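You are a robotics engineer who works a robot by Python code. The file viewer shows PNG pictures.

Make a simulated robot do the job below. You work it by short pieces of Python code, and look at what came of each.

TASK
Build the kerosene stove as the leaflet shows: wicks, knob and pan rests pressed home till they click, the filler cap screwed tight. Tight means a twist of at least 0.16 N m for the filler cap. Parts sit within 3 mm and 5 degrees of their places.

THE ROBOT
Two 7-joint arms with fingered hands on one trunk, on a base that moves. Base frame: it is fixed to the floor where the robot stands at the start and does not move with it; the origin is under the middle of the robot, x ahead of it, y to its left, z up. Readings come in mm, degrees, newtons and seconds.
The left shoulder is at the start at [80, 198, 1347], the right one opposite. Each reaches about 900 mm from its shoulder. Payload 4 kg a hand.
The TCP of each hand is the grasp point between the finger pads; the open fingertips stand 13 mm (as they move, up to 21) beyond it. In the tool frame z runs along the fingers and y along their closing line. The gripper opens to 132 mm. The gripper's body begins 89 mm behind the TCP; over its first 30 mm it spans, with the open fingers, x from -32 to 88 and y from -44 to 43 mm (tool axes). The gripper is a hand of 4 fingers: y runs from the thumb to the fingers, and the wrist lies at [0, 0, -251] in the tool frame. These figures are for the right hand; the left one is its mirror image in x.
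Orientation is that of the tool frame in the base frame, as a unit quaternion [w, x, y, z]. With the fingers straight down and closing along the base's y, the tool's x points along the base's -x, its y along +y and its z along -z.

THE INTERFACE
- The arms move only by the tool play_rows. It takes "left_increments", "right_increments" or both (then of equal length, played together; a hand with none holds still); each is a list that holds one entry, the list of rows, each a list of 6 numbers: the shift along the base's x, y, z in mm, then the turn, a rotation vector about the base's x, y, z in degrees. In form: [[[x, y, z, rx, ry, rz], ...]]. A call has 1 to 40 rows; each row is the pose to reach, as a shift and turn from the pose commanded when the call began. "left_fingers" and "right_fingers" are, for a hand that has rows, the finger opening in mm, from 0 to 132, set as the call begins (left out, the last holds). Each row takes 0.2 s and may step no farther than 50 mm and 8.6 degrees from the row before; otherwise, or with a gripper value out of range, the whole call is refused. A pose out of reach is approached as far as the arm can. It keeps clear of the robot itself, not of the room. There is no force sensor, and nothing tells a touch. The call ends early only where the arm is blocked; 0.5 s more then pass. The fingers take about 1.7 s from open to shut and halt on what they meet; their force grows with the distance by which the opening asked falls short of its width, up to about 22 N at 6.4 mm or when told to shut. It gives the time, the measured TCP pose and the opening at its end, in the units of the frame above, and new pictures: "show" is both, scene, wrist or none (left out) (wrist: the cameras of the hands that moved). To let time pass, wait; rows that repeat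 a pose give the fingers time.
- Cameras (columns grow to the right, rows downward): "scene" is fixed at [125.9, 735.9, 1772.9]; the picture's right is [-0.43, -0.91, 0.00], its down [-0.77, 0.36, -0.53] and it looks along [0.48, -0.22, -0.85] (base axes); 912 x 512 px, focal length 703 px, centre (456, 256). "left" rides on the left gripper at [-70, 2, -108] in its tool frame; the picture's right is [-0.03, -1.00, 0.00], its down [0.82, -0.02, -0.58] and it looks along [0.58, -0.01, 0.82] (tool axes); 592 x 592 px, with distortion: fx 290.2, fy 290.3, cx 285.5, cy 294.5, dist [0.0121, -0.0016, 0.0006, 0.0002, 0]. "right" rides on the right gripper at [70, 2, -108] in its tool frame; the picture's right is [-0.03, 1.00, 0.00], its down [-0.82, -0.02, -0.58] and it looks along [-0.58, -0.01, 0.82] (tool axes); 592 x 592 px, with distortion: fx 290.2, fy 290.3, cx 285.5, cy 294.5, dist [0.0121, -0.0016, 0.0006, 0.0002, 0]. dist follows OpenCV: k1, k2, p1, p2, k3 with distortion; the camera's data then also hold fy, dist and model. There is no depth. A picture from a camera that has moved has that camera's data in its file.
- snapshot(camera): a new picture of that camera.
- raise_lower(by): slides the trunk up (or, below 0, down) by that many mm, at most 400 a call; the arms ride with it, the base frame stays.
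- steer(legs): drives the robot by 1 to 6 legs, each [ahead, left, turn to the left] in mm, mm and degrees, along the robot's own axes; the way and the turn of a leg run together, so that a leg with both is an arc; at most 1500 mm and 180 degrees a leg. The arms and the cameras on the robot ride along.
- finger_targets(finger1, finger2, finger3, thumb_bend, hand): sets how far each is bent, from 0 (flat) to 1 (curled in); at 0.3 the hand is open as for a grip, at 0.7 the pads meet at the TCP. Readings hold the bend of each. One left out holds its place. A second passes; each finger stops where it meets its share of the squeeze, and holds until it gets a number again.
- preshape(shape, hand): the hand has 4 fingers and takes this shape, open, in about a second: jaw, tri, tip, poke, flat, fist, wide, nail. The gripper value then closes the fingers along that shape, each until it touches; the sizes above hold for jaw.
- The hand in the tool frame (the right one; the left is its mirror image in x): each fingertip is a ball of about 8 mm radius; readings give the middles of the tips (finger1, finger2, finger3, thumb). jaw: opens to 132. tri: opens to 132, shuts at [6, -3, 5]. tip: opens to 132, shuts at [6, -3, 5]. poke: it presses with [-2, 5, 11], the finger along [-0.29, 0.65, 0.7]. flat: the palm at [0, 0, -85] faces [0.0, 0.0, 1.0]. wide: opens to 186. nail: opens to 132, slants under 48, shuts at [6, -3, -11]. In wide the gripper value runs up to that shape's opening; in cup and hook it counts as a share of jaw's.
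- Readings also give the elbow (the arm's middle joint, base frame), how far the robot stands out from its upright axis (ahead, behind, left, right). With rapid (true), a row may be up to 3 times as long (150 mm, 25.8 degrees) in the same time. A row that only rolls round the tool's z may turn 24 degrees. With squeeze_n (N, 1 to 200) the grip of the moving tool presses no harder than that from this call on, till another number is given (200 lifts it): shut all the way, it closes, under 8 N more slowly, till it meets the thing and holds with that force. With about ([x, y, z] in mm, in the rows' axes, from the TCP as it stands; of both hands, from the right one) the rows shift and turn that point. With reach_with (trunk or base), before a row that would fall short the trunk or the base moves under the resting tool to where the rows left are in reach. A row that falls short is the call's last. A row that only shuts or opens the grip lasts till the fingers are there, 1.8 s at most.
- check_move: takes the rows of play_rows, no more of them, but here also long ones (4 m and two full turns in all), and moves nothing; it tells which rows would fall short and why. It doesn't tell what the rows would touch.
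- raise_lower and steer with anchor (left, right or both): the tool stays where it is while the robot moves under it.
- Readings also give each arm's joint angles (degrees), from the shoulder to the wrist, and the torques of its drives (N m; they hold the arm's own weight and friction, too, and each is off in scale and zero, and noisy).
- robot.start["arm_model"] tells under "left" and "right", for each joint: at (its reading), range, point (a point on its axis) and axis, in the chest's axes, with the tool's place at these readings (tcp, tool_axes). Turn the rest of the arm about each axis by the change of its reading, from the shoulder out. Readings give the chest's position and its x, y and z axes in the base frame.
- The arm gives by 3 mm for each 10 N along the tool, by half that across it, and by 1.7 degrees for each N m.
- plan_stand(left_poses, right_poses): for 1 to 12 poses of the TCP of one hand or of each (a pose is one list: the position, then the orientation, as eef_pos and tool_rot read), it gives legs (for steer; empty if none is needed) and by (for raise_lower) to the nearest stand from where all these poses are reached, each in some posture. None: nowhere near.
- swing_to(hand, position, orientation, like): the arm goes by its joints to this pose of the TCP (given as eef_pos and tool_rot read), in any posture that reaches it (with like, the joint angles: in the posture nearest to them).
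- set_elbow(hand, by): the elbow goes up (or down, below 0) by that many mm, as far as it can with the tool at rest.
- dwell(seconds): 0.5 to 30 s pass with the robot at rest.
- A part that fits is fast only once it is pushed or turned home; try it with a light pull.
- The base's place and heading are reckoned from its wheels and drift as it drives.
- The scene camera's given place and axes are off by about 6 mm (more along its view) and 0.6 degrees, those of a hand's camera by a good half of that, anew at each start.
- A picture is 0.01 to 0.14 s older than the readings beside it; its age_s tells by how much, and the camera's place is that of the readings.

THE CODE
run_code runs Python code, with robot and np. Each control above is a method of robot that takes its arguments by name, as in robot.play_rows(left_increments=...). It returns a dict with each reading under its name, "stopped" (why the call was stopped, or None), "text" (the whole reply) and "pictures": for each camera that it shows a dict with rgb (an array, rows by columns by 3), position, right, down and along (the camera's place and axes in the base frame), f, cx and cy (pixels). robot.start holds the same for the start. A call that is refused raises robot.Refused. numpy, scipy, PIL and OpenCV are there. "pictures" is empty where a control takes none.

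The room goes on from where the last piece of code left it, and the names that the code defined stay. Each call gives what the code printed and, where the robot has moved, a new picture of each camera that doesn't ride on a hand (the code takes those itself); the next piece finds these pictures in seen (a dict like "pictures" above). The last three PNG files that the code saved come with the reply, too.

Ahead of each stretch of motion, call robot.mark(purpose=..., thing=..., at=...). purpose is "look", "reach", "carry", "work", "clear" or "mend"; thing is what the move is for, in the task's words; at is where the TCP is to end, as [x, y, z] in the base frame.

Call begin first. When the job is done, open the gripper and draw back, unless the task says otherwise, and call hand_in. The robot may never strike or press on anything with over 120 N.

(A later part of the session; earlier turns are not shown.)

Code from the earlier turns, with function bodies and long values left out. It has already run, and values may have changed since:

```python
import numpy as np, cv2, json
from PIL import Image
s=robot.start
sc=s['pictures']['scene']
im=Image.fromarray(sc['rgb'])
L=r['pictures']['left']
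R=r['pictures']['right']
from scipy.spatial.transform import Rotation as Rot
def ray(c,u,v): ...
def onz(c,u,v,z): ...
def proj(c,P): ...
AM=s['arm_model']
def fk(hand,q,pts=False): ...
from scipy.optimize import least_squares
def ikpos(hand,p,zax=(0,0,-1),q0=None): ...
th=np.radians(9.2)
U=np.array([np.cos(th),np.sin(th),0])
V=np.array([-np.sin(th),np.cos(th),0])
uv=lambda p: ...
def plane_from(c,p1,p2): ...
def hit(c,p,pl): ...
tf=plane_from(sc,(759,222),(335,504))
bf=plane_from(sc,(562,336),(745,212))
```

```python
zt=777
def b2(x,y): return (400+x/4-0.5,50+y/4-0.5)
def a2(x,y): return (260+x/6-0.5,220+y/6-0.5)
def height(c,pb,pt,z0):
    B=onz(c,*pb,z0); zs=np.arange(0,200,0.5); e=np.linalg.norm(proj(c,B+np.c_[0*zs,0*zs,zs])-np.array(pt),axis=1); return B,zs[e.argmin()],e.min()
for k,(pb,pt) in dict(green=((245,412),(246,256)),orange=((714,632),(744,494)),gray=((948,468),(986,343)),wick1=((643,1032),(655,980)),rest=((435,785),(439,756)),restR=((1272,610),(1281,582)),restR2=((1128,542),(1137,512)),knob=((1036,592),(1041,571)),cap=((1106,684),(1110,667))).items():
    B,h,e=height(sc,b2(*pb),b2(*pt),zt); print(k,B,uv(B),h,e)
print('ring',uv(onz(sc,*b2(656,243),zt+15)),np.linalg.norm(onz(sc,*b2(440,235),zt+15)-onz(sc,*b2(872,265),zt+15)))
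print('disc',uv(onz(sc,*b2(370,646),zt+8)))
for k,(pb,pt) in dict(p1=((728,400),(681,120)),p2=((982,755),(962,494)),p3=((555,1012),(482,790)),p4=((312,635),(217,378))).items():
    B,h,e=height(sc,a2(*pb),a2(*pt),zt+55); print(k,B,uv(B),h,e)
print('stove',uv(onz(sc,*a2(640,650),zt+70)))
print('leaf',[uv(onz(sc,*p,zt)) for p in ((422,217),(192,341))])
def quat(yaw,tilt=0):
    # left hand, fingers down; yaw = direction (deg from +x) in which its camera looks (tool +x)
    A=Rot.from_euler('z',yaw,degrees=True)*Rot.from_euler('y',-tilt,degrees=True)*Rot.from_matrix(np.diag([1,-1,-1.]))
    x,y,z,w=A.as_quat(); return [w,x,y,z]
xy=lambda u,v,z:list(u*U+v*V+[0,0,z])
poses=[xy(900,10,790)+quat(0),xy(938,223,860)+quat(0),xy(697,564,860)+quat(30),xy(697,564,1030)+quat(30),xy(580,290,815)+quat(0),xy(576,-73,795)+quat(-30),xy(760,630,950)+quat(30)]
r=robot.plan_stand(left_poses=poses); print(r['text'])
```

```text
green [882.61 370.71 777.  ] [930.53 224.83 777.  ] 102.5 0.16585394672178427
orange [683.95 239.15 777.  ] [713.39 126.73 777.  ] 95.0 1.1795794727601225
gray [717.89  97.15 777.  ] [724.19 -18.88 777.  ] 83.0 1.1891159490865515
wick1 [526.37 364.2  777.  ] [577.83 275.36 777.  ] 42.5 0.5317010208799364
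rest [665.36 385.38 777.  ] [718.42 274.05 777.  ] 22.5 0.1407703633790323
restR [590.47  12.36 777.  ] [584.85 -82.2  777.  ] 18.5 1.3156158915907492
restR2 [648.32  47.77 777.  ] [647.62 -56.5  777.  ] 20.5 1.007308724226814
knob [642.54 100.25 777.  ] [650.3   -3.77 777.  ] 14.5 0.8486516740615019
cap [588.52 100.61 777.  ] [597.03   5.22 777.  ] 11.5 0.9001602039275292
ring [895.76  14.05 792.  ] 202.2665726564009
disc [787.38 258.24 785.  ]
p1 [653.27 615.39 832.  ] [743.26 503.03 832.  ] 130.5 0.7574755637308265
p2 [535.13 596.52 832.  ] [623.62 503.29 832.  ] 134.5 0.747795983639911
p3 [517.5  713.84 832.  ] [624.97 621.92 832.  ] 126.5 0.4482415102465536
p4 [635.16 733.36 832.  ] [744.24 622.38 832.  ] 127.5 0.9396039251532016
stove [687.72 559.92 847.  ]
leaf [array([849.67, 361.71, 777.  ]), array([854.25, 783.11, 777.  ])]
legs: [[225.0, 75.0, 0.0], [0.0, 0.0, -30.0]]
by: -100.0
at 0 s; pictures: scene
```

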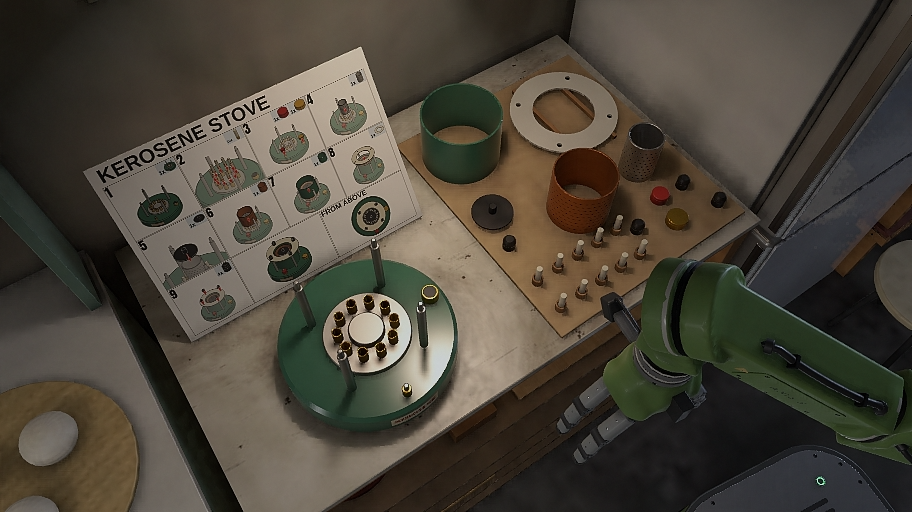

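```python
robot.mark(purpose='reach',thing='the wicks (stand at the table)',at=[624,385,1005])
r=robot.steer(legs=[[0,0,-30],[60,200,0]]); print(r['text'])
last=r
views=[]
def snap(name=None,cam='left'):
    p=robot.snapshot(camera=cam)['pictures'][cam]
    if cam=='left':
        p=dict(p); p['tcp']=np.array(last['left_eef_pos']); p['q']=np.array(last['left_tool_rot']); p['tips']=np.array(last['left_fingertips']); p['id']=len(views); p['j']=last['left_joint angles']; views.append(p)
    if name: Image.fromarray(p['rgb']).resize((p['rgb'].shape[1]*2,p['rgb'].shape[0]*2),Image.BICUBIC).save(name)
    return p
v=snap('L.png')
```

```text
time: 3.7
left_eef_pos: [628.0, 376.0, 1005.4]
left_tool_rot: [-0.002, 0.265, 0.964, 0.0]
left_gripper_width: 131.8
left_shape: jaw
left_bend: [0.3, 0.3, 0.3, 0.3]
left_fingertips: [[-17.9, 73.6, 5.0], [17.8, 73.9, 4.6], [17.5, -74.3, 4.9], [-17.6, -74.1, 4.9]]
left_joint angles: [50.0, -44.1, 94.5, 67.6, 105.8, 163.9, 145.8]
left_joint torques: [1.41, 6.06, 16.05, 6.79, -0.01, 0.13, 0.07]
left_elbow: [354.4, 280.8, 1147.2]
right_eef_pos: [403.3, -350.5, 1006.3]
right_tool_rot: [-0.001, 0.264, 0.965, -0.001]
right_gripper_width: 132.0
right_shape: jaw
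right_bend: [0.3, 0.3, 0.3, 0.3]
right_fingertips: [[18.7, 74.1, 5.7], [-17.6, 74.6, 5.5], [-18.3, -74.8, 5.0], [17.9, -73.7, 4.6]]
right_joint angles: [14.3, -19.6, 83.2, 54.4, 105.7, 163.9, 1.4]
right_joint torques: [-1.01, 9.15, 11.5, 6.26, -0.11, -0.05, -0.1]
right_elbow: [199.5, -151.2, 1146.9]
trunk travel left (down, up): [-756.0, 84.0]
robot x, y, heading: [152.0, 138.7, -30.7]
stands out: [514.0, 275.0, 529.0, 377.0]
chest position: [157.3, 141.3, 1346.0]
chest axes: [[0.8602, -0.5099, -0.0019], [0.5099, 0.8602, -0.0017], [0.0025, 0.0005, 1.0]]
at 4 s; pictures: scene, L.png
```

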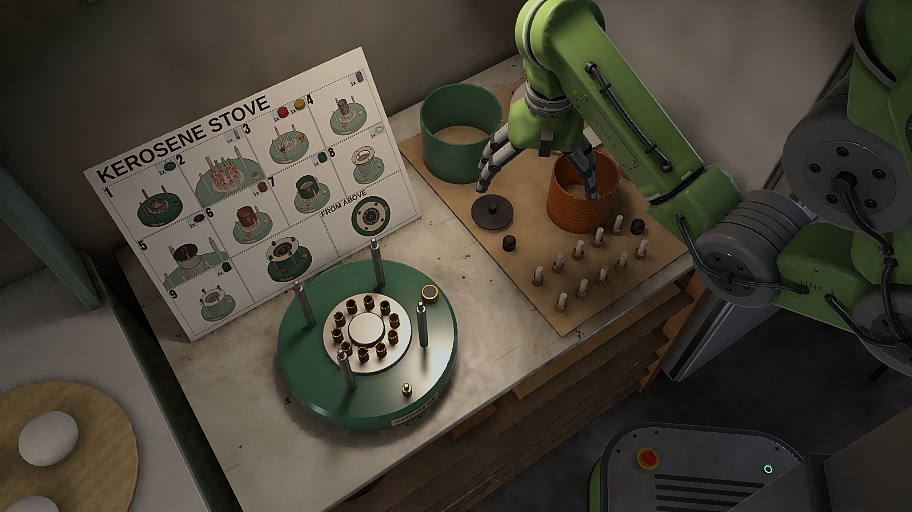

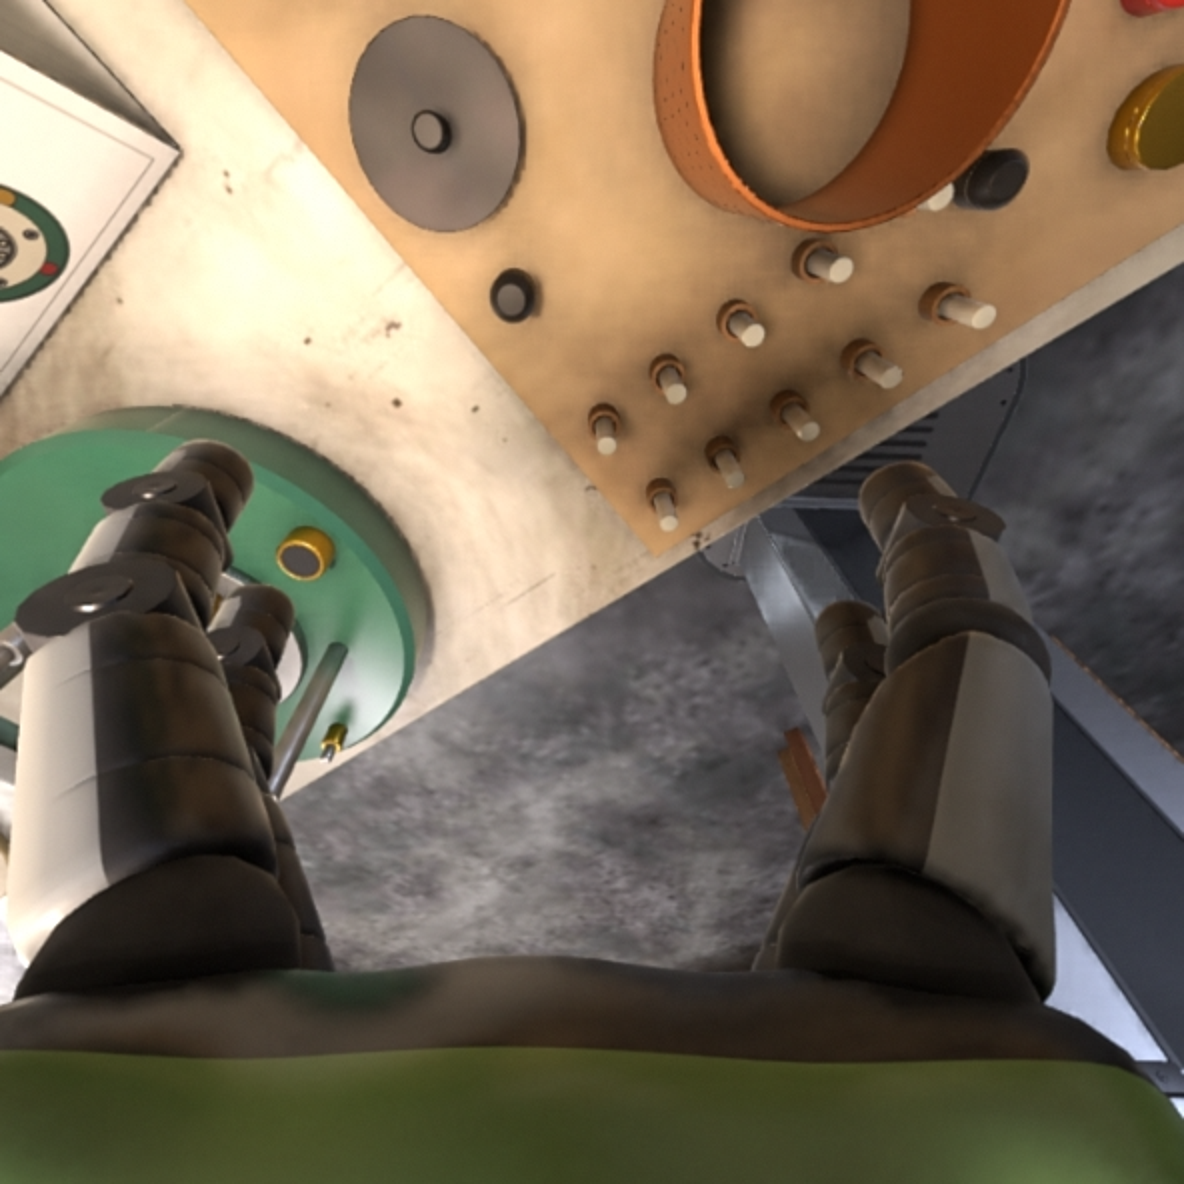

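```python
def tri(obs):
    A=np.zeros((3,3)); b=np.zeros(3); rs=[]
    for c,p in obs:
        o,d=ray(c,*p); M=np.eye(3)-np.outer(d,d); A+=M; b+=M@o; rs.append((o,M))
    X=np.linalg.solve(A,b); return X,[round(float(np.linalg.norm(M@(X-o))),2) for o,M in rs]
h2=lambda x,y:(x/2-0.5,y/2-0.5)
v0=views[0]
for k,ps,ph in (('corner',b2(650,1148),h2(657,555)),('w1',b2(655,980),h2(667,521)),('w6',b2(559,874),h2(606,443)),('w5',b2(978,766),h2(982,315)),('w9',b2(803,718),h2(840,269)),('disc',b2(371,622),h2(430,130)),('rest',b2(439,756),h2(511,298)),('neck',a2(1020,430),h2(301,560)),('leaf',(422,217),h2(181,150)),('spot',b2(254,909),h2(397,403))):
    X,e=tri([(sc,ps),(v0,ph)]); print(k,X,uv(X),e)
robot.mark(purpose='reach',thing='first wick',at=[526,364,815])
last=robot.preshape(shape='tip',hand='left'); print(last['text'])
v=snap('L.png')
p=snap(cam='scene'); Image.fromarray(p['rgb']).crop((440,0,680,240)).resize((1200,1200),Image.LANCZOS).point(lambda v:255*(v/255)**0.7).save('a.png')
```

```text
corner [480.84 390.9  780.6 ] [537.15 308.99 780.6 ] [2.93, 2.93]
w1 [526.15 369.68 824.39] [578.49 280.81 824.39] [3.27, 3.27]
w6 [583.57 379.36 824.11] [636.72 281.17 824.11] [2.65, 2.65]
w5 [554.65 203.03 824.44] [579.98 111.74 824.44] [2.3, 2.3]
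w9 [604.69 254.63 824.98] [637.62 154.68 824.98] [2.27, 2.27]
disc [731.54 384.77 811.01] [783.65 262.86 811.01] [0.92, 0.92]
rest [662.89 389.12 805.95] [716.58 278.13 805.95] [2.04, 2.04]
neck [611.61 554.78 840.76] [692.44 449.86 840.76] [2.92, 2.92]
leaf [784.32 493.32 775.59] [853.1  361.58 775.59] [2.3, 2.3]
spot [645.88 481.07 775.47] [714.49 371.62 775.47] [2.15, 2.15]
time: 4.6
left_eef_pos: [626.7, 375.2, 1005.5]
left_tool_rot: [-0.001, 0.265, 0.964, 0.001]
left_gripper_width: 131.8
left_shape: tip
left_bend: [0.3, 0.3, 0.3, 0.3]
left_fingertips: [[-17.9, 73.6, 5.0], [17.8, 73.9, 4.6], [17.5, -74.3, 4.9], [-17.6, -74.1, 4.9]]
left_joint angles: [50.0, -44.1, 94.5, 67.6, 105.8, 163.9, 145.8]
left_joint torques: [0.8, 6.8, 15.4, 6.46, -0.13, 0.09, 0.12]
left_elbow: [354.4, 280.8, 1147.2]
right_eef_pos: [402.4, -352.0, 1004.8]
right_tool_rot: [-0.001, 0.265, 0.964, 0.0]
right_gripper_width: 132.0
right_shape: jaw
right_bend: [0.3, 0.3, 0.3, 0.3]
right_fingertips: [[18.7, 74.1, 5.7], [-17.6, 74.6, 5.5], [-18.3, -74.8, 5.0], [17.9, -73.7, 4.6]]
right_joint angles: [14.3, -19.6, 83.2, 54.4, 105.7, 163.9, 1.4]
right_joint torques: [-1.13, 8.86, 10.94, 6.1, 0.03, 0.01, 0.03]
right_elbow: [199.5, -151.2, 1146.9]
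trunk travel left (down, up): [-756.0, 84.0]
robot x, y, heading: [151.8, 138.5, -30.7]
stands out: [513.0, 275.0, 527.0, 379.0]
chest position: [154.1, 138.7, 1346.1]
chest axes: [[0.8601, -0.5101, -0.0012], [0.5101, 0.8601, 0.0], [0.0011, -0.0006, 1.0]]
at 5 s; pictures: scene, L.png, a.png
```

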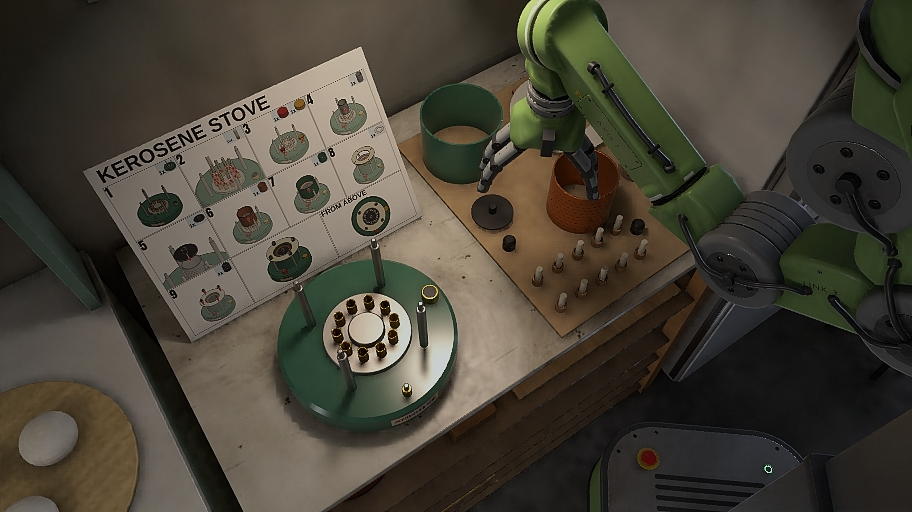

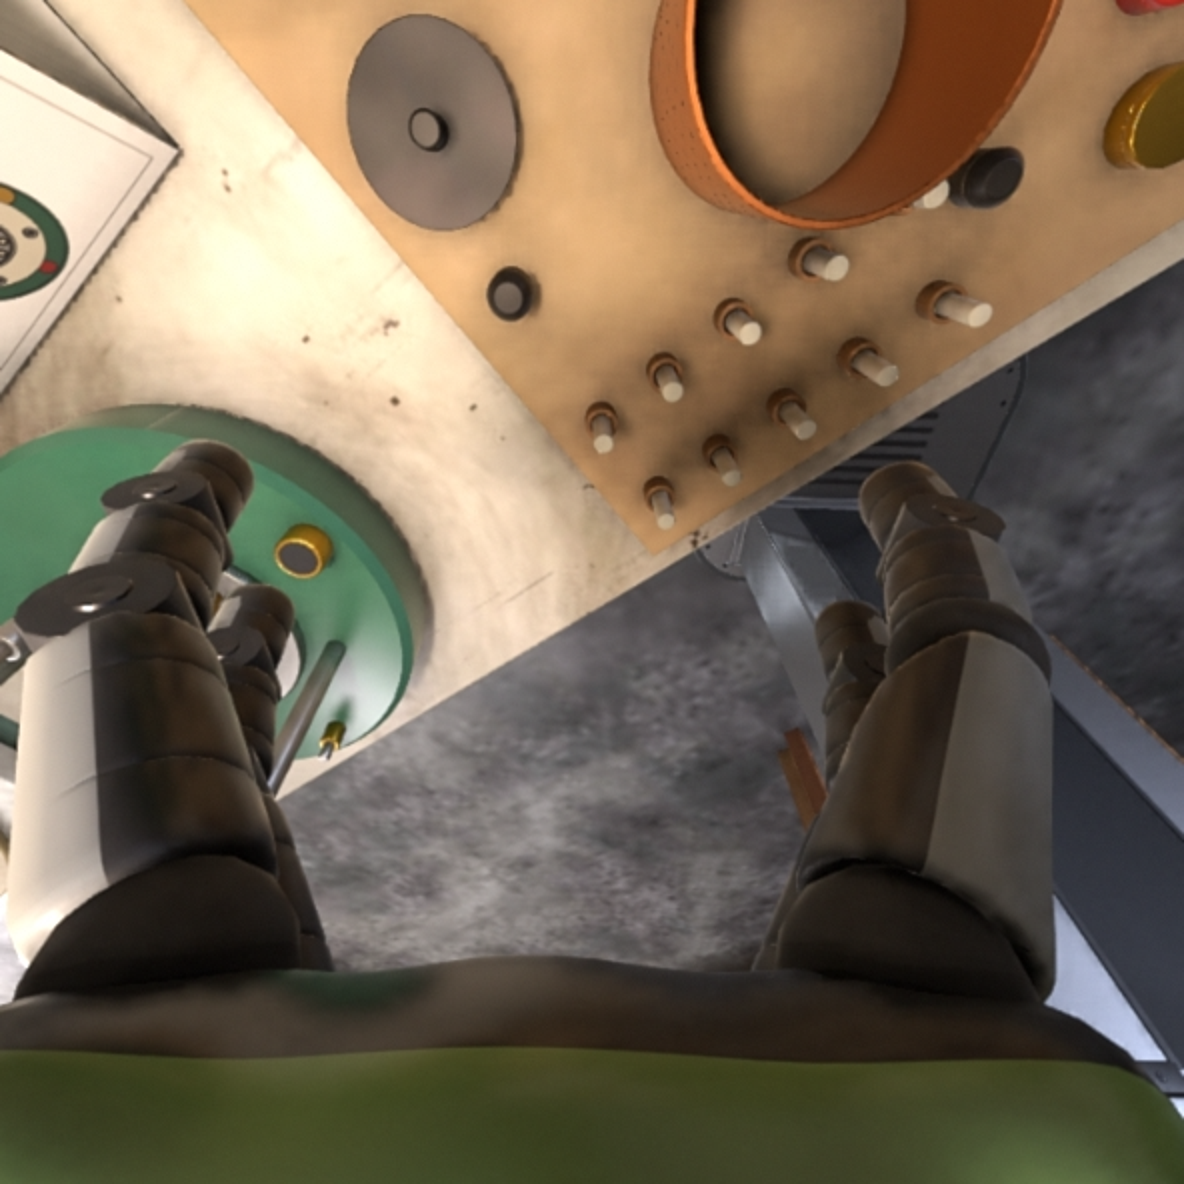

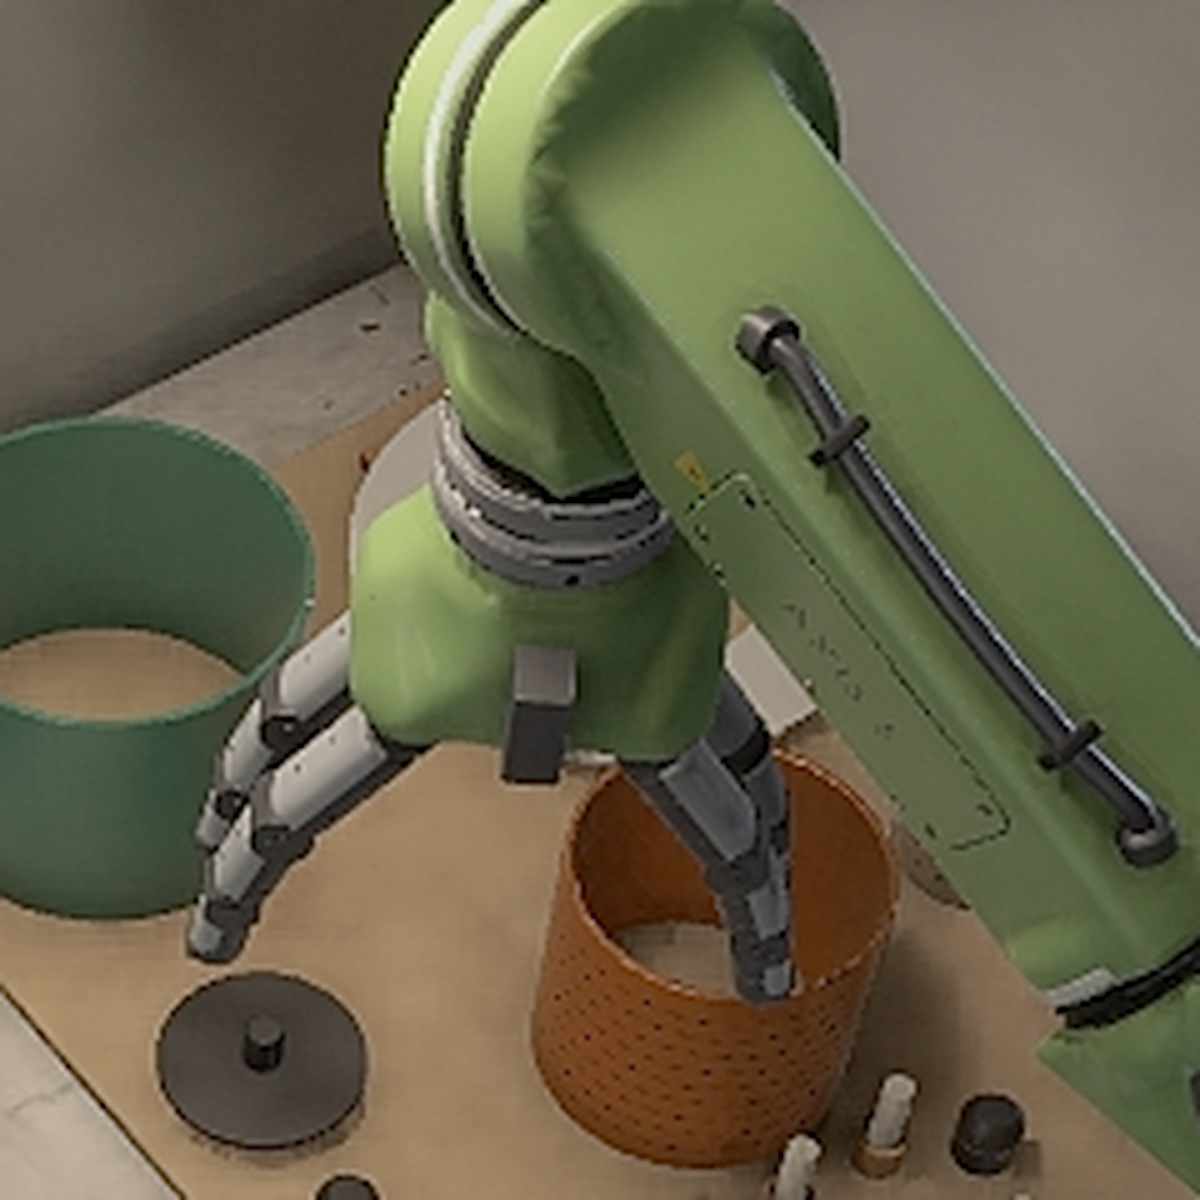

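```python
def Rq(q): return Rot.from_quat([q[1],q[2],q[3],q[0]])
def Ryaw(yaw,tilt=0,roll=0):
    return Rot.from_euler('z',yaw,degrees=True)*Rot.from_euler('y',-tilt,degrees=True)*Rot.from_euler('x',roll,degrees=True)*Rot.from_matrix(np.diag([1,-1,-1.]))
def yaw_of(Rr): a=Rr.as_matrix()[:,0]; return np.degrees(np.arctan2(a[1],a[0]))
cmd={'p':np.array(last['left_eef_pos']),'R':Rq(last['left_tool_rot'])}
cmd['yaw']=yaw_of(cmd['R']); print(cmd['yaw'])
def status(r=None):
    r=r or last; Rm=Rq(r['left_tool_rot']); z=Rm.as_matrix()[:,2]
    print('t',r['time'],'stop',r['stopped'],'tcp',r['left_eef_pos'],'err',np.array(r['left_eef_pos'])-cmd['p'],'yaw %.1f'%yaw_of(Rm),'zax',np.degrees(z[:2]),'w',r['left_gripper_width'],'bend',r['left_bend'])
    print('   tips',r['left_fingertips'],'j',r['left_joint angles'],'tq',r['left_joint torques'],'chest z',r['chest position'][2])
def make_rows(way,vmax=45,wmax=8.0,ease=True,rad=25):
    # way: list of (pos,yaw) ; rounded polyline, even pace, eased ends
    P=[np.r_[cmd['p'],cmd['yaw']]]+[np.r_[p,y] for p,y in way]
    sc_=np.array([1,1,1,vmax/wmax]); D=[]
    ln=lambda d:max(np.linalg.norm(d[:3]),abs(d[3])*vmax/wmax)
    pts=[P[0]]
    for i in range(1,len(P)-1):
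        a,b=P[i-1]-P[i],P[i+1]-P[i]; la,lb=ln(a),ln(b)
        if la<1e-6 or lb<1e-6: continue
        ra=min(rad,la*0.45)/la; rb=min(rad,lb*0.45)/lb
        for t in np.linspace(0,1,9): pts.append((1-t)**2*(P[i]+a*ra)+2*t*(1-t)*P[i]+t*t*(P[i]+b*rb))
    pts.append(P[-1]); pts=np.array(pts)
    S=np.r_[0,np.cumsum([ln(d) for d in np.diff(pts,axis=0)])]; Lt=S[-1]
    n=1
    while True:
        w=np.ones(n)
        if ease and n>=3: w[0]=0.55; w[-1]=0.4
        if ease and n>=6: w[0]=0.45; w[1]=0.85; w[-2]=0.7; w[-1]=0.3
        if Lt/w.sum()<=vmax: break
        n+=1
    ss=np.cumsum(w)/w.sum()*Lt
    return np.array([[np.interp(x,S,pts[:,k]) for k in range(4)] for x in ss])
def to_inc(Q,Rs=None):
    Rs=Rs or [Ryaw(q[3]) for q in Q]
    return [list(map(float,np.r_[q[:3]-cmd['p'],np.degrees((Rr*cmd['R'].inv()).as_rotvec())])) for q,Rr in zip(Q,Rs)],Rs
log=[]
def play(Q,fingers=None,Rs=None,quiet=False,**kw):
    global last
    inc,Rs=to_inc(Q,Rs)
    if fingers is not None: kw['left_fingers']=fingers
    last=robot.play_rows(left_increments=[inc],**kw)
    cmd['p']=np.array(Q[-1][:3],float); cmd['yaw']=float(Q[-1][3]); cmd['R']=Rs[-1]
    log.append({k:v for k,v in last.items() if k not in('pictures','text')})
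    if last['stopped']: print('STOPPED',last['text'])
    if not quiet: status()
    return last
def go(way,fingers=None,vmax=45,wmax=8.0,hold=0,rad=25,ease=True,**kw):
    Q=make_rows(way,vmax,wmax,ease=ease,rad=rad)
    if hold: Q=np.vstack([Q]+[Q[-1]]*hold)
    return play(Q,fingers,**kw)
def check(way,**kw):
    inc,_=to_inc(make_rows(way,**kw)); r=robot.check_move(left_increments=[inc]); print(r['text']); return r
def scrop(box,name,k=5,g=0.7):
    p=snap(cam='scene'); Image.fromarray(p['rgb']).crop(box).resize(((box[2]-box[0])*k,(box[3]-box[1])*k),Image.LANCZOS).point(lambda v:255*(v/255)**g).save(name); return p
way=[([530,388,900],99)]
check(way)
go(way,fingers=22,hold=1)
print(last['text'])
v=snap('L.png'); p=scrop((460,90,700,330),'a.png')
```

```text
149.2586476662263
every row is in reach
left fingertips at the last pose, as now bent (base frame): [[606.0, 382.0, 896.0], [600.0, 418.0, 896.0], [454.0, 394.0, 896.0], [459.0, 359.0, 896.0]]
t 7.6 stop None tcp [528.5, 388.0, 901.3] err [-1.5  0.   1.3] yaw 99.2 zax [-0.07 -0.09] w 21.5 bend [0.64, 0.64, 0.64, 0.63]
   tips [[-17.5, 17.8, 5.4], [18.3, 18.1, 4.8], [17.1, -19.0, 4.9], [-17.7, -19.0, 4.9]] j [61.0, -55.6, 69.6, 93.4, 128.1, 137.4, 106.8] tq [0.86, 0.12, 12.75, 5.4, 0.19, -0.34, 0.21] chest z 1344.7
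time: 7.6
left_eef_pos: [528.5, 388.0, 901.3]
left_tool_rot: [0.0, 0.648, 0.762, -0.001]
left_gripper_width: 21.5
left_shape: tip
left_bend: [0.64, 0.64, 0.64, 0.63]
left_fingertips: [[-17.5, 17.8, 5.4], [18.3, 18.1, 4.8], [17.1, -19.0, 4.9], [-17.7, -19.0, 4.9]]
left_joint angles: [61.0, -55.6, 69.6, 93.4, 128.1, 137.4, 106.8]
left_joint torques: [0.86, 0.12, 12.75, 5.4, 0.19, -0.34, 0.21]
left_elbow: [270.5, 237.5, 1093.6]
right_eef_pos: [402.5, -352.3, 1004.7]
right_tool_rot: [-0.001, 0.265, 0.964, 0.0]
right_gripper_width: 132.0
right_shape: jaw
right_bend: [0.3, 0.3, 0.3, 0.3]
right_fingertips: [[18.7, 74.1, 5.7], [-17.6, 74.6, 5.5], [-18.3, -74.8, 5.0], [17.9, -73.7, 4.6]]
right_joint angles: [14.3, -19.5, 83.6, 54.0, 105.6, 164.1, 1.3]
right_joint torques: [-1.39, 9.14, 10.53, 6.1, -0.02, -0.1, -0.01]
right_elbow: [199.5, -151.2, 1146.9]
left joints allow a turn about the tool's z of: [280.0, -80.0]
trunk travel left (down, up): [-756.0, 84.0]
robot x, y, heading: [151.8, 138.5, -30.7]
stands out: [513.0, 275.0, 465.0, 379.0]
chest position: [153.5, 138.8, 1344.7]
chest axes: [[0.8601, -0.5101, -0.001], [0.5101, 0.8601, 0.0002], [0.0008, -0.0007, 1.0]]
at 8 s; pictures: scene, L.png, a.png
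```

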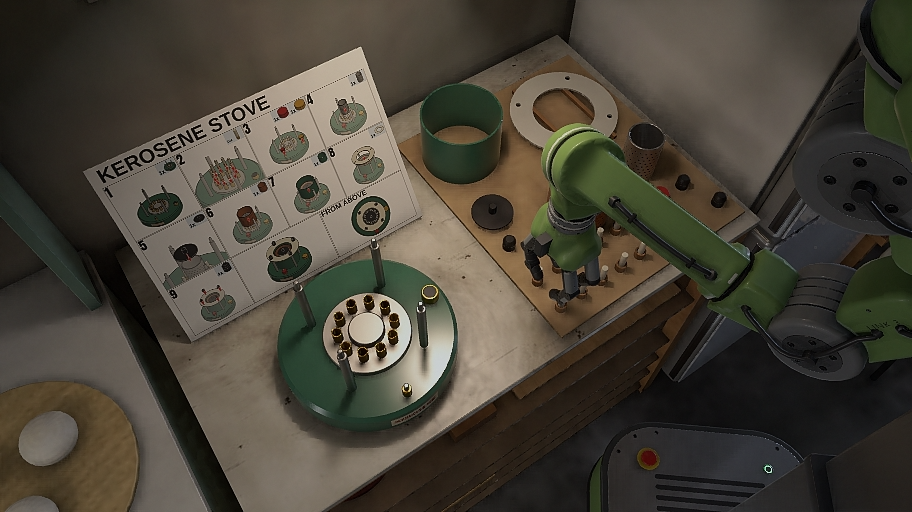

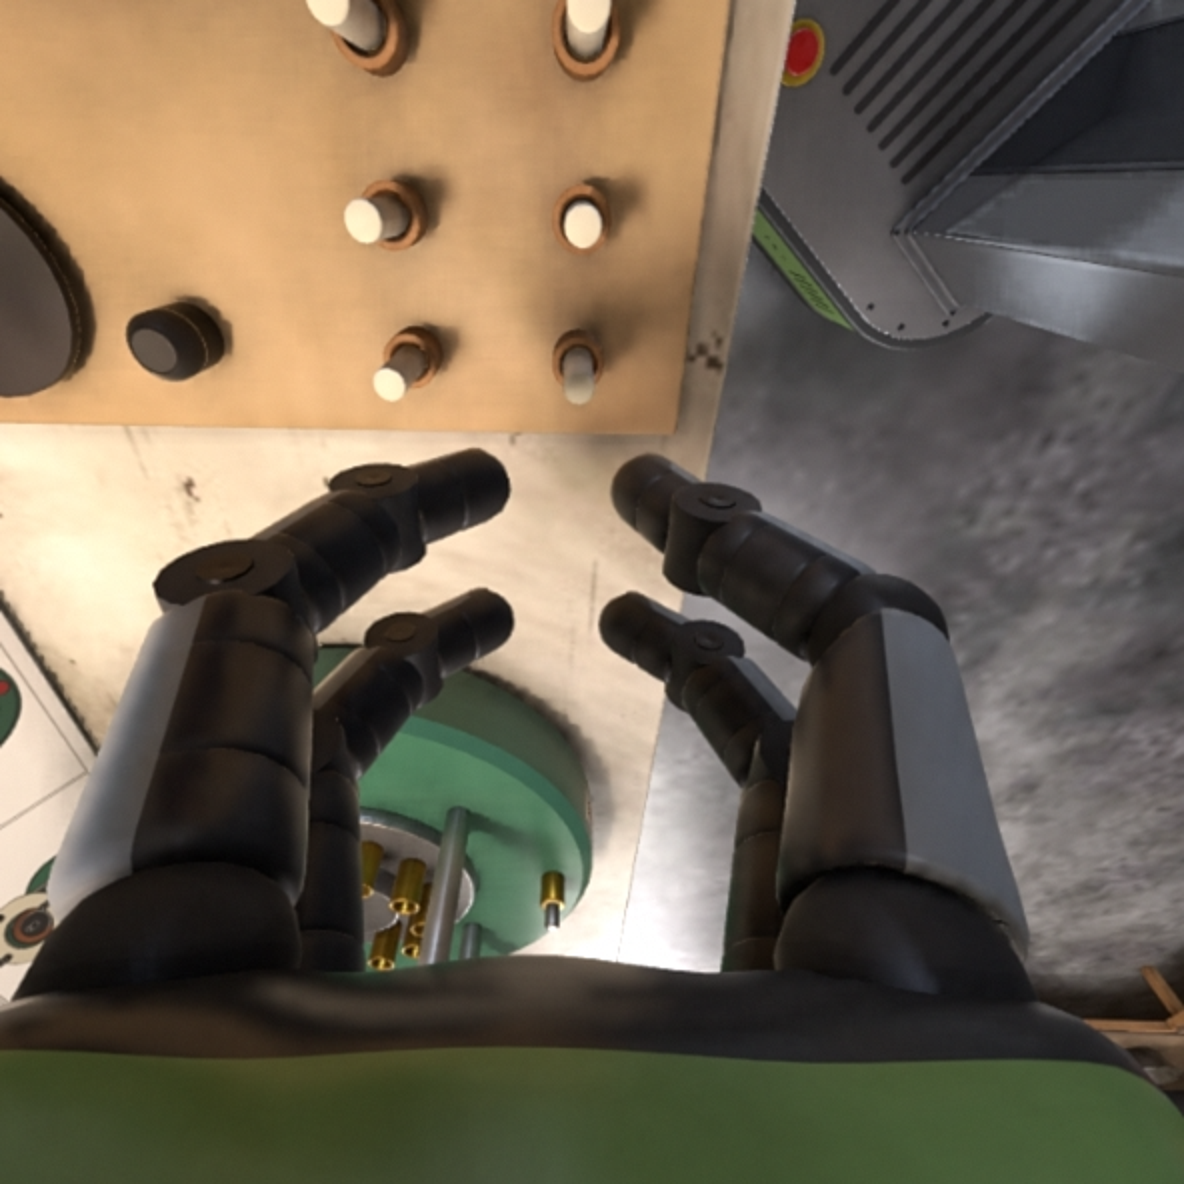

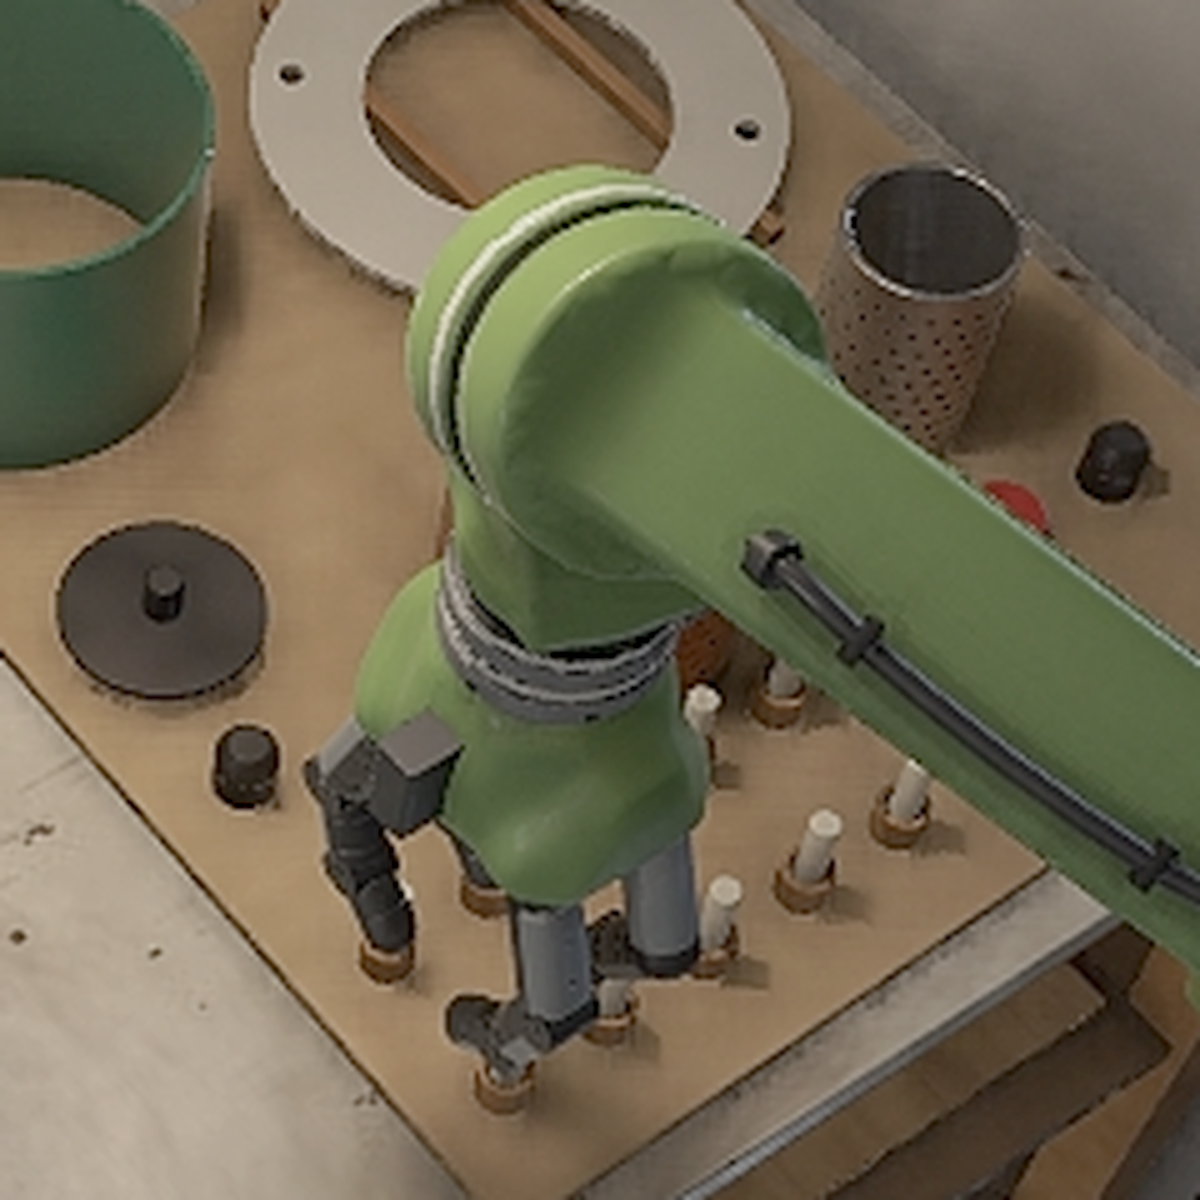

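```python
v=views[-1]
def cam_in_tool(v):
    A=Rq(v['q']).as_matrix(); c=dict(v)
    c['position']=A.T@(np.array(v['position'])-v['tcp'])
    for k in('right','down','along'): c[k]=A.T@np.array(v[k])
    return c
for w in views:
    ct=cam_in_tool(w); print(ct['position'],ct['right']*100,ct['down']*100,ct['along']*100)
def onx(c,p,x):
    o,d=ray(c,*p); return o+d*(x-o[0])/d[0]
for k,p,x in (('PIP',(228,570),-29),('DIP',(378,479),-27),('tDIP',(716,502),-27),('tPIP',(880,600),-29),('DIP2',(398,633),9),('tDIP2',(706,641),9),('tip',(480,480),-18),('ttip',(643,485),-18),('tip2',(490,614),18),('ttip2',(626,616),18),('outer',(155,590),-22),('outerb',(45,900),-22),('touter',(945,620),-22),('base',(170,950),-22)):
    print(k,onx(ct,h2(*p),x))
print(proj(ct,v['tips'])*2+1)
v1=views[1]
for k,p1,p2 in (('corner',(654,554),(675,434)),('w1',(664,520),(579,389)),('w6',(603,441),(389,384)),('w2',(729,475),(583,224)),('w7',(671,388),(363,220)),('rest',(508,296),(154,351)),('spot',(388,326),(190,487))):
    X,e=tri([(v1,h2(*p1)),(v,h2(*p2))]); print(k,X,uv(X),e)
tubes_px=[(651,470),(749,505),(804,580),(797,682),(724,760),(617,788),(514,755),(458,677),(473,575),(546,498)]
for z in (850,860):
    T=np.array([onz(sc,*a2(*p),z) for p in tubes_px]); c=T.mean(0); print(z,c,np.linalg.norm(T-c,axis=1),np.degrees(np.arctan2(*(T-c)[:,1::-1].T)))
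for k,ps,ph in (('spindle',a2(879,990),(552,925)),('p2base',a2(982,755),(458,815)),('tubeA',a2(804,580),(405,905)),('tubeB',a2(797,682),(405,905)),('tubeC',a2(749,505),(405,905))):
    X,e=tri([(sc,ps),(v,h2(*ph))]); print(k,X,uv(X),e)
Image.fromarray(v['rgb']).crop((160,380,320,500)).resize((1280,960),Image.BICUBIC).save('a.png')
```

```text
[ -71.5     3.79 -107.08] [ -2.71 -99.96  -0.07] [ 81.62  -2.18 -57.73] [57.71 -1.63 81.66]
[ -70.95    2.48 -108.17] [ -2.82 -99.96  -0.19] [ 81.61  -2.19 -57.75] [57.73 -1.78 81.63]
[ -69.11    3.4  -108.42] [ -2.49 -99.97   0.13] [ 81.52  -2.11 -57.89] [57.87 -1.34 81.54]
PIP [-29.    44.39 -49.2 ]
DIP [-27.    35.06 -18.06]
tDIP [-27.  -20.8 -23.7]
tPIP [-29.   -34.15 -52.61]
DIP2 [  9.    37.76 -15.11]
tDIP2 [  9.   -26.4  -15.72]
tip [-18.    21.18   1.95]
ttip [-18.   -12.34   1.4 ]
tip2 [18.   21.35  3.49]
ttip2 [ 18.   -11.86   3.8 ]
outer [-22.    58.78 -44.05]
outerb [-22.    43.3  -85.15]
touter [-22.   -47.54 -47.12]
base [-22.    31.75 -88.68]
[[498.35 475.62]
 [503.94 611.99]
 [655.02 610.97]
 [672.82 479.85]]
corner [489.74 391.2  794.31] [545.99 307.87 794.31] [0.22, 0.22]
w1 [531.38 370.88 832.95] [583.84 281.15 832.95] [0.23, 0.23]
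w6 [587.31 379.64 833.14] [640.45 280.86 833.14] [0.04, 0.04]
w2 [538.32 330.25 831.29] [584.19 239.94 831.29] [0.61, 0.61]
w7 [594.34 339.4  831.86] [640.96 240.01 831.86] [0.04, 0.04]
rest [664.03 388.64 816.26] [717.63 277.47 816.26] [0.24, 0.24]
spot [680.37 454.9  785.74] [744.35 340.27 785.74] [0.83, 0.83]
850 [594.23 662.12 850.  ] [43.32 42.55 42.76 42.96 42.51 42.37 42.77 43.47 42.61 42.82] [ -27.03  -63.25  -97.73 -135.08 -170.85  153.45  117.08   82.67   45.41    8.96]
860 [589.15 662.92 860.  ] [42.85 42.09 42.29 42.49 42.05 41.91 42.3  43.   42.15 42.36] [ -27.03  -63.25  -97.73 -135.08 -170.85  153.45  117.08   82.67   45.41    8.96]
spindle [487.24 646.52 854.63] [584.34 560.3  854.63] [5.68, 5.68]
p2base [544.85 596.88 827.  ] [633.27 502.09 827.  ] [7.08, 7.08]
tubeA [573.93 621.67 868.1 ] [665.94 521.91 868.1 ] [4.93, 4.93]
tubeB [565.9  633.04 857.75] [659.83 534.42 857.75] [5.25, 5.25]
tubeC [583.83 625.47 872.09] [676.32 524.08 872.09] [15.97, 15.97]
at 8 s; pictures: a.png
```

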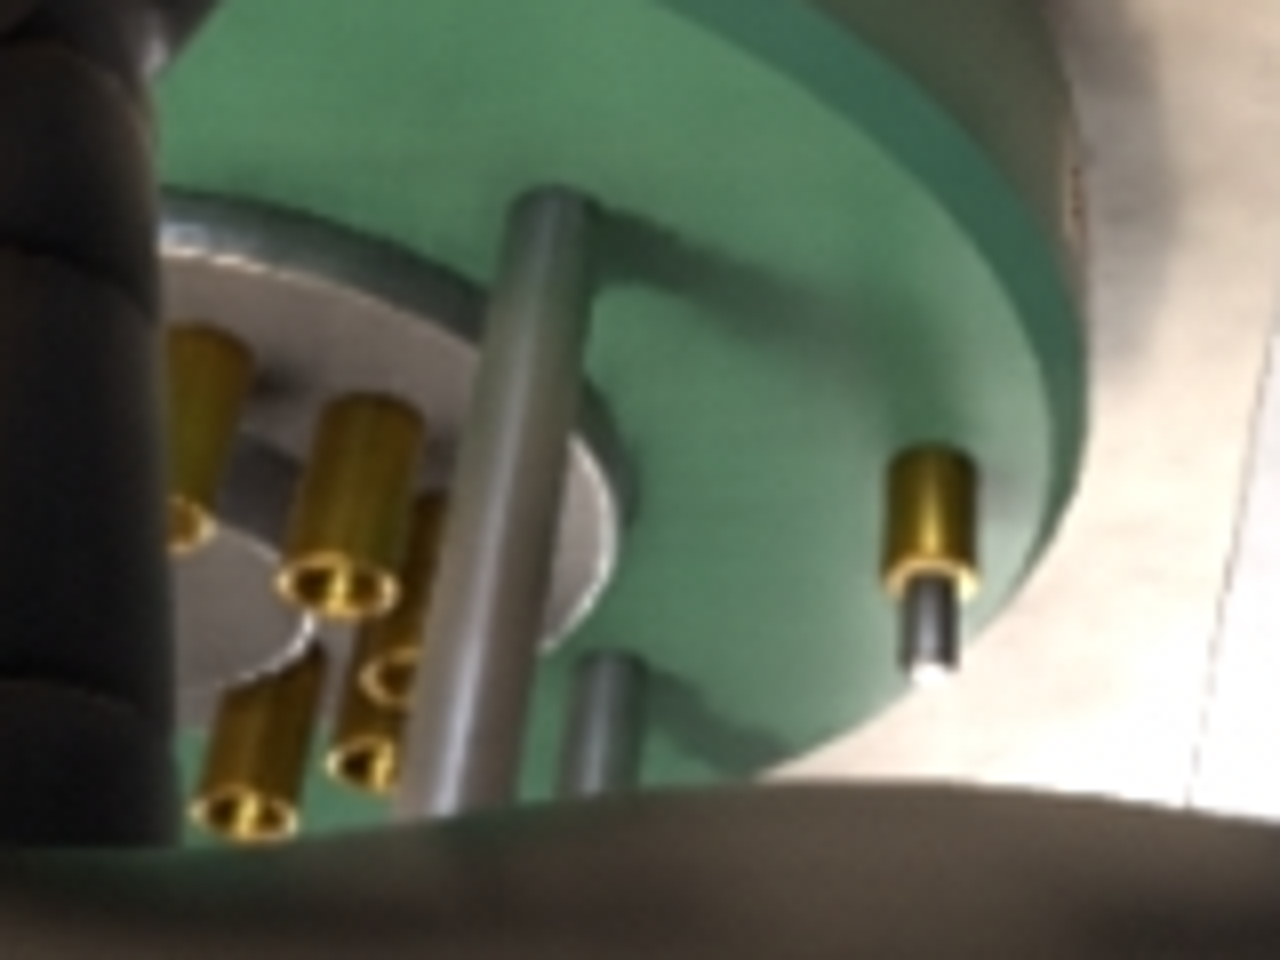

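```python
for i in range(3):
    r=robot.snapshot(camera='left'); p=r['pictures']['left']; print(r['text'],r['taken'],p['position'],p['along']*100,p['right']*100, np.abs(p['rgb'].astype(float)-views[2]['rgb']).mean())
print(views[2]['position'],views[2]['along']*100,views[2]['right']*100)
for c in (L,): 
    c2=dict(c); c2['q']=s['left_tool_rot']; c2['tcp']=np.array(s['left_eef_pos']); ct=cam_in_tool(c2); print(ct['position'],ct['right']*100,ct['down']*100,ct['along']*100)
c2=dict(R); c2['q']=s['right_tool_rot']; c2['tcp']=np.array(s['right_eef_pos']); ct=cam_in_tool(c2); print(ct['position'],ct['right']*100,ct['down']*100,ct['along']*100)
def crop(v,box,name,k=None,g=1.0,marks=None):
    k=k or max(1,int(1300/max(box[2]-box[0],box[3]-box[1])))
    a=np.array(Image.fromarray(v['rgb']).crop(box).resize(((box[2]-box[0])*k,(box[3]-box[1])*k),Image.BICUBIC).point(lambda t:255*(t/255)**g))
    for m in (marks or []):
        pts,col=m if isinstance(m,tuple) else (m,(255,0,0))
        for q in np.atleast_2d(pts):
            x,y=(q[0]-box[0]+.5)*k-.5,(q[1]-box[1]+.5)*k-.5
            if abs(x)<5000 and abs(y)<5000: cv2.circle(a,(int(round(x*16)),int(round(y*16))),24,col,-1,cv2.LINE_AA,4)
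    Image.fromarray(a).save(name); return k
crop(views[2],(150,70,390,330),'a.png',5,0.8)
crop(views[1],(270,100,520,290),'b.png',5)
```

```text
taken  [ 543.1  320.5 1009.8] [-10.73  56.78 -81.61] [-98.27 -18.52   0.03] 1.0078695672023374
taken  [ 543.1  320.5 1009.8] [-10.73  56.78 -81.61] [-98.27 -18.52   0.03] 3.4479490047479913
taken  [ 543.1  320.5 1009.8] [-10.73  56.78 -81.61] [-98.27 -18.52   0.03] 10.260780945641587
[ 543.1  320.5 1009.8] [-10.73  56.78 -81.61] [-98.27 -18.52   0.03]
[ -70.28    0.6  -108.44] [ -2.44 -99.97   0.04] [ 81.72  -2.02 -57.61] [57.6  -1.38 81.74]
[  70.11    1.4  -107.26] [-2.52 99.97  0.06] [-81.54  -2.02 -57.85] [-57.83  -1.52  81.56]
at 8 s; pictures: a.png, b.png
```

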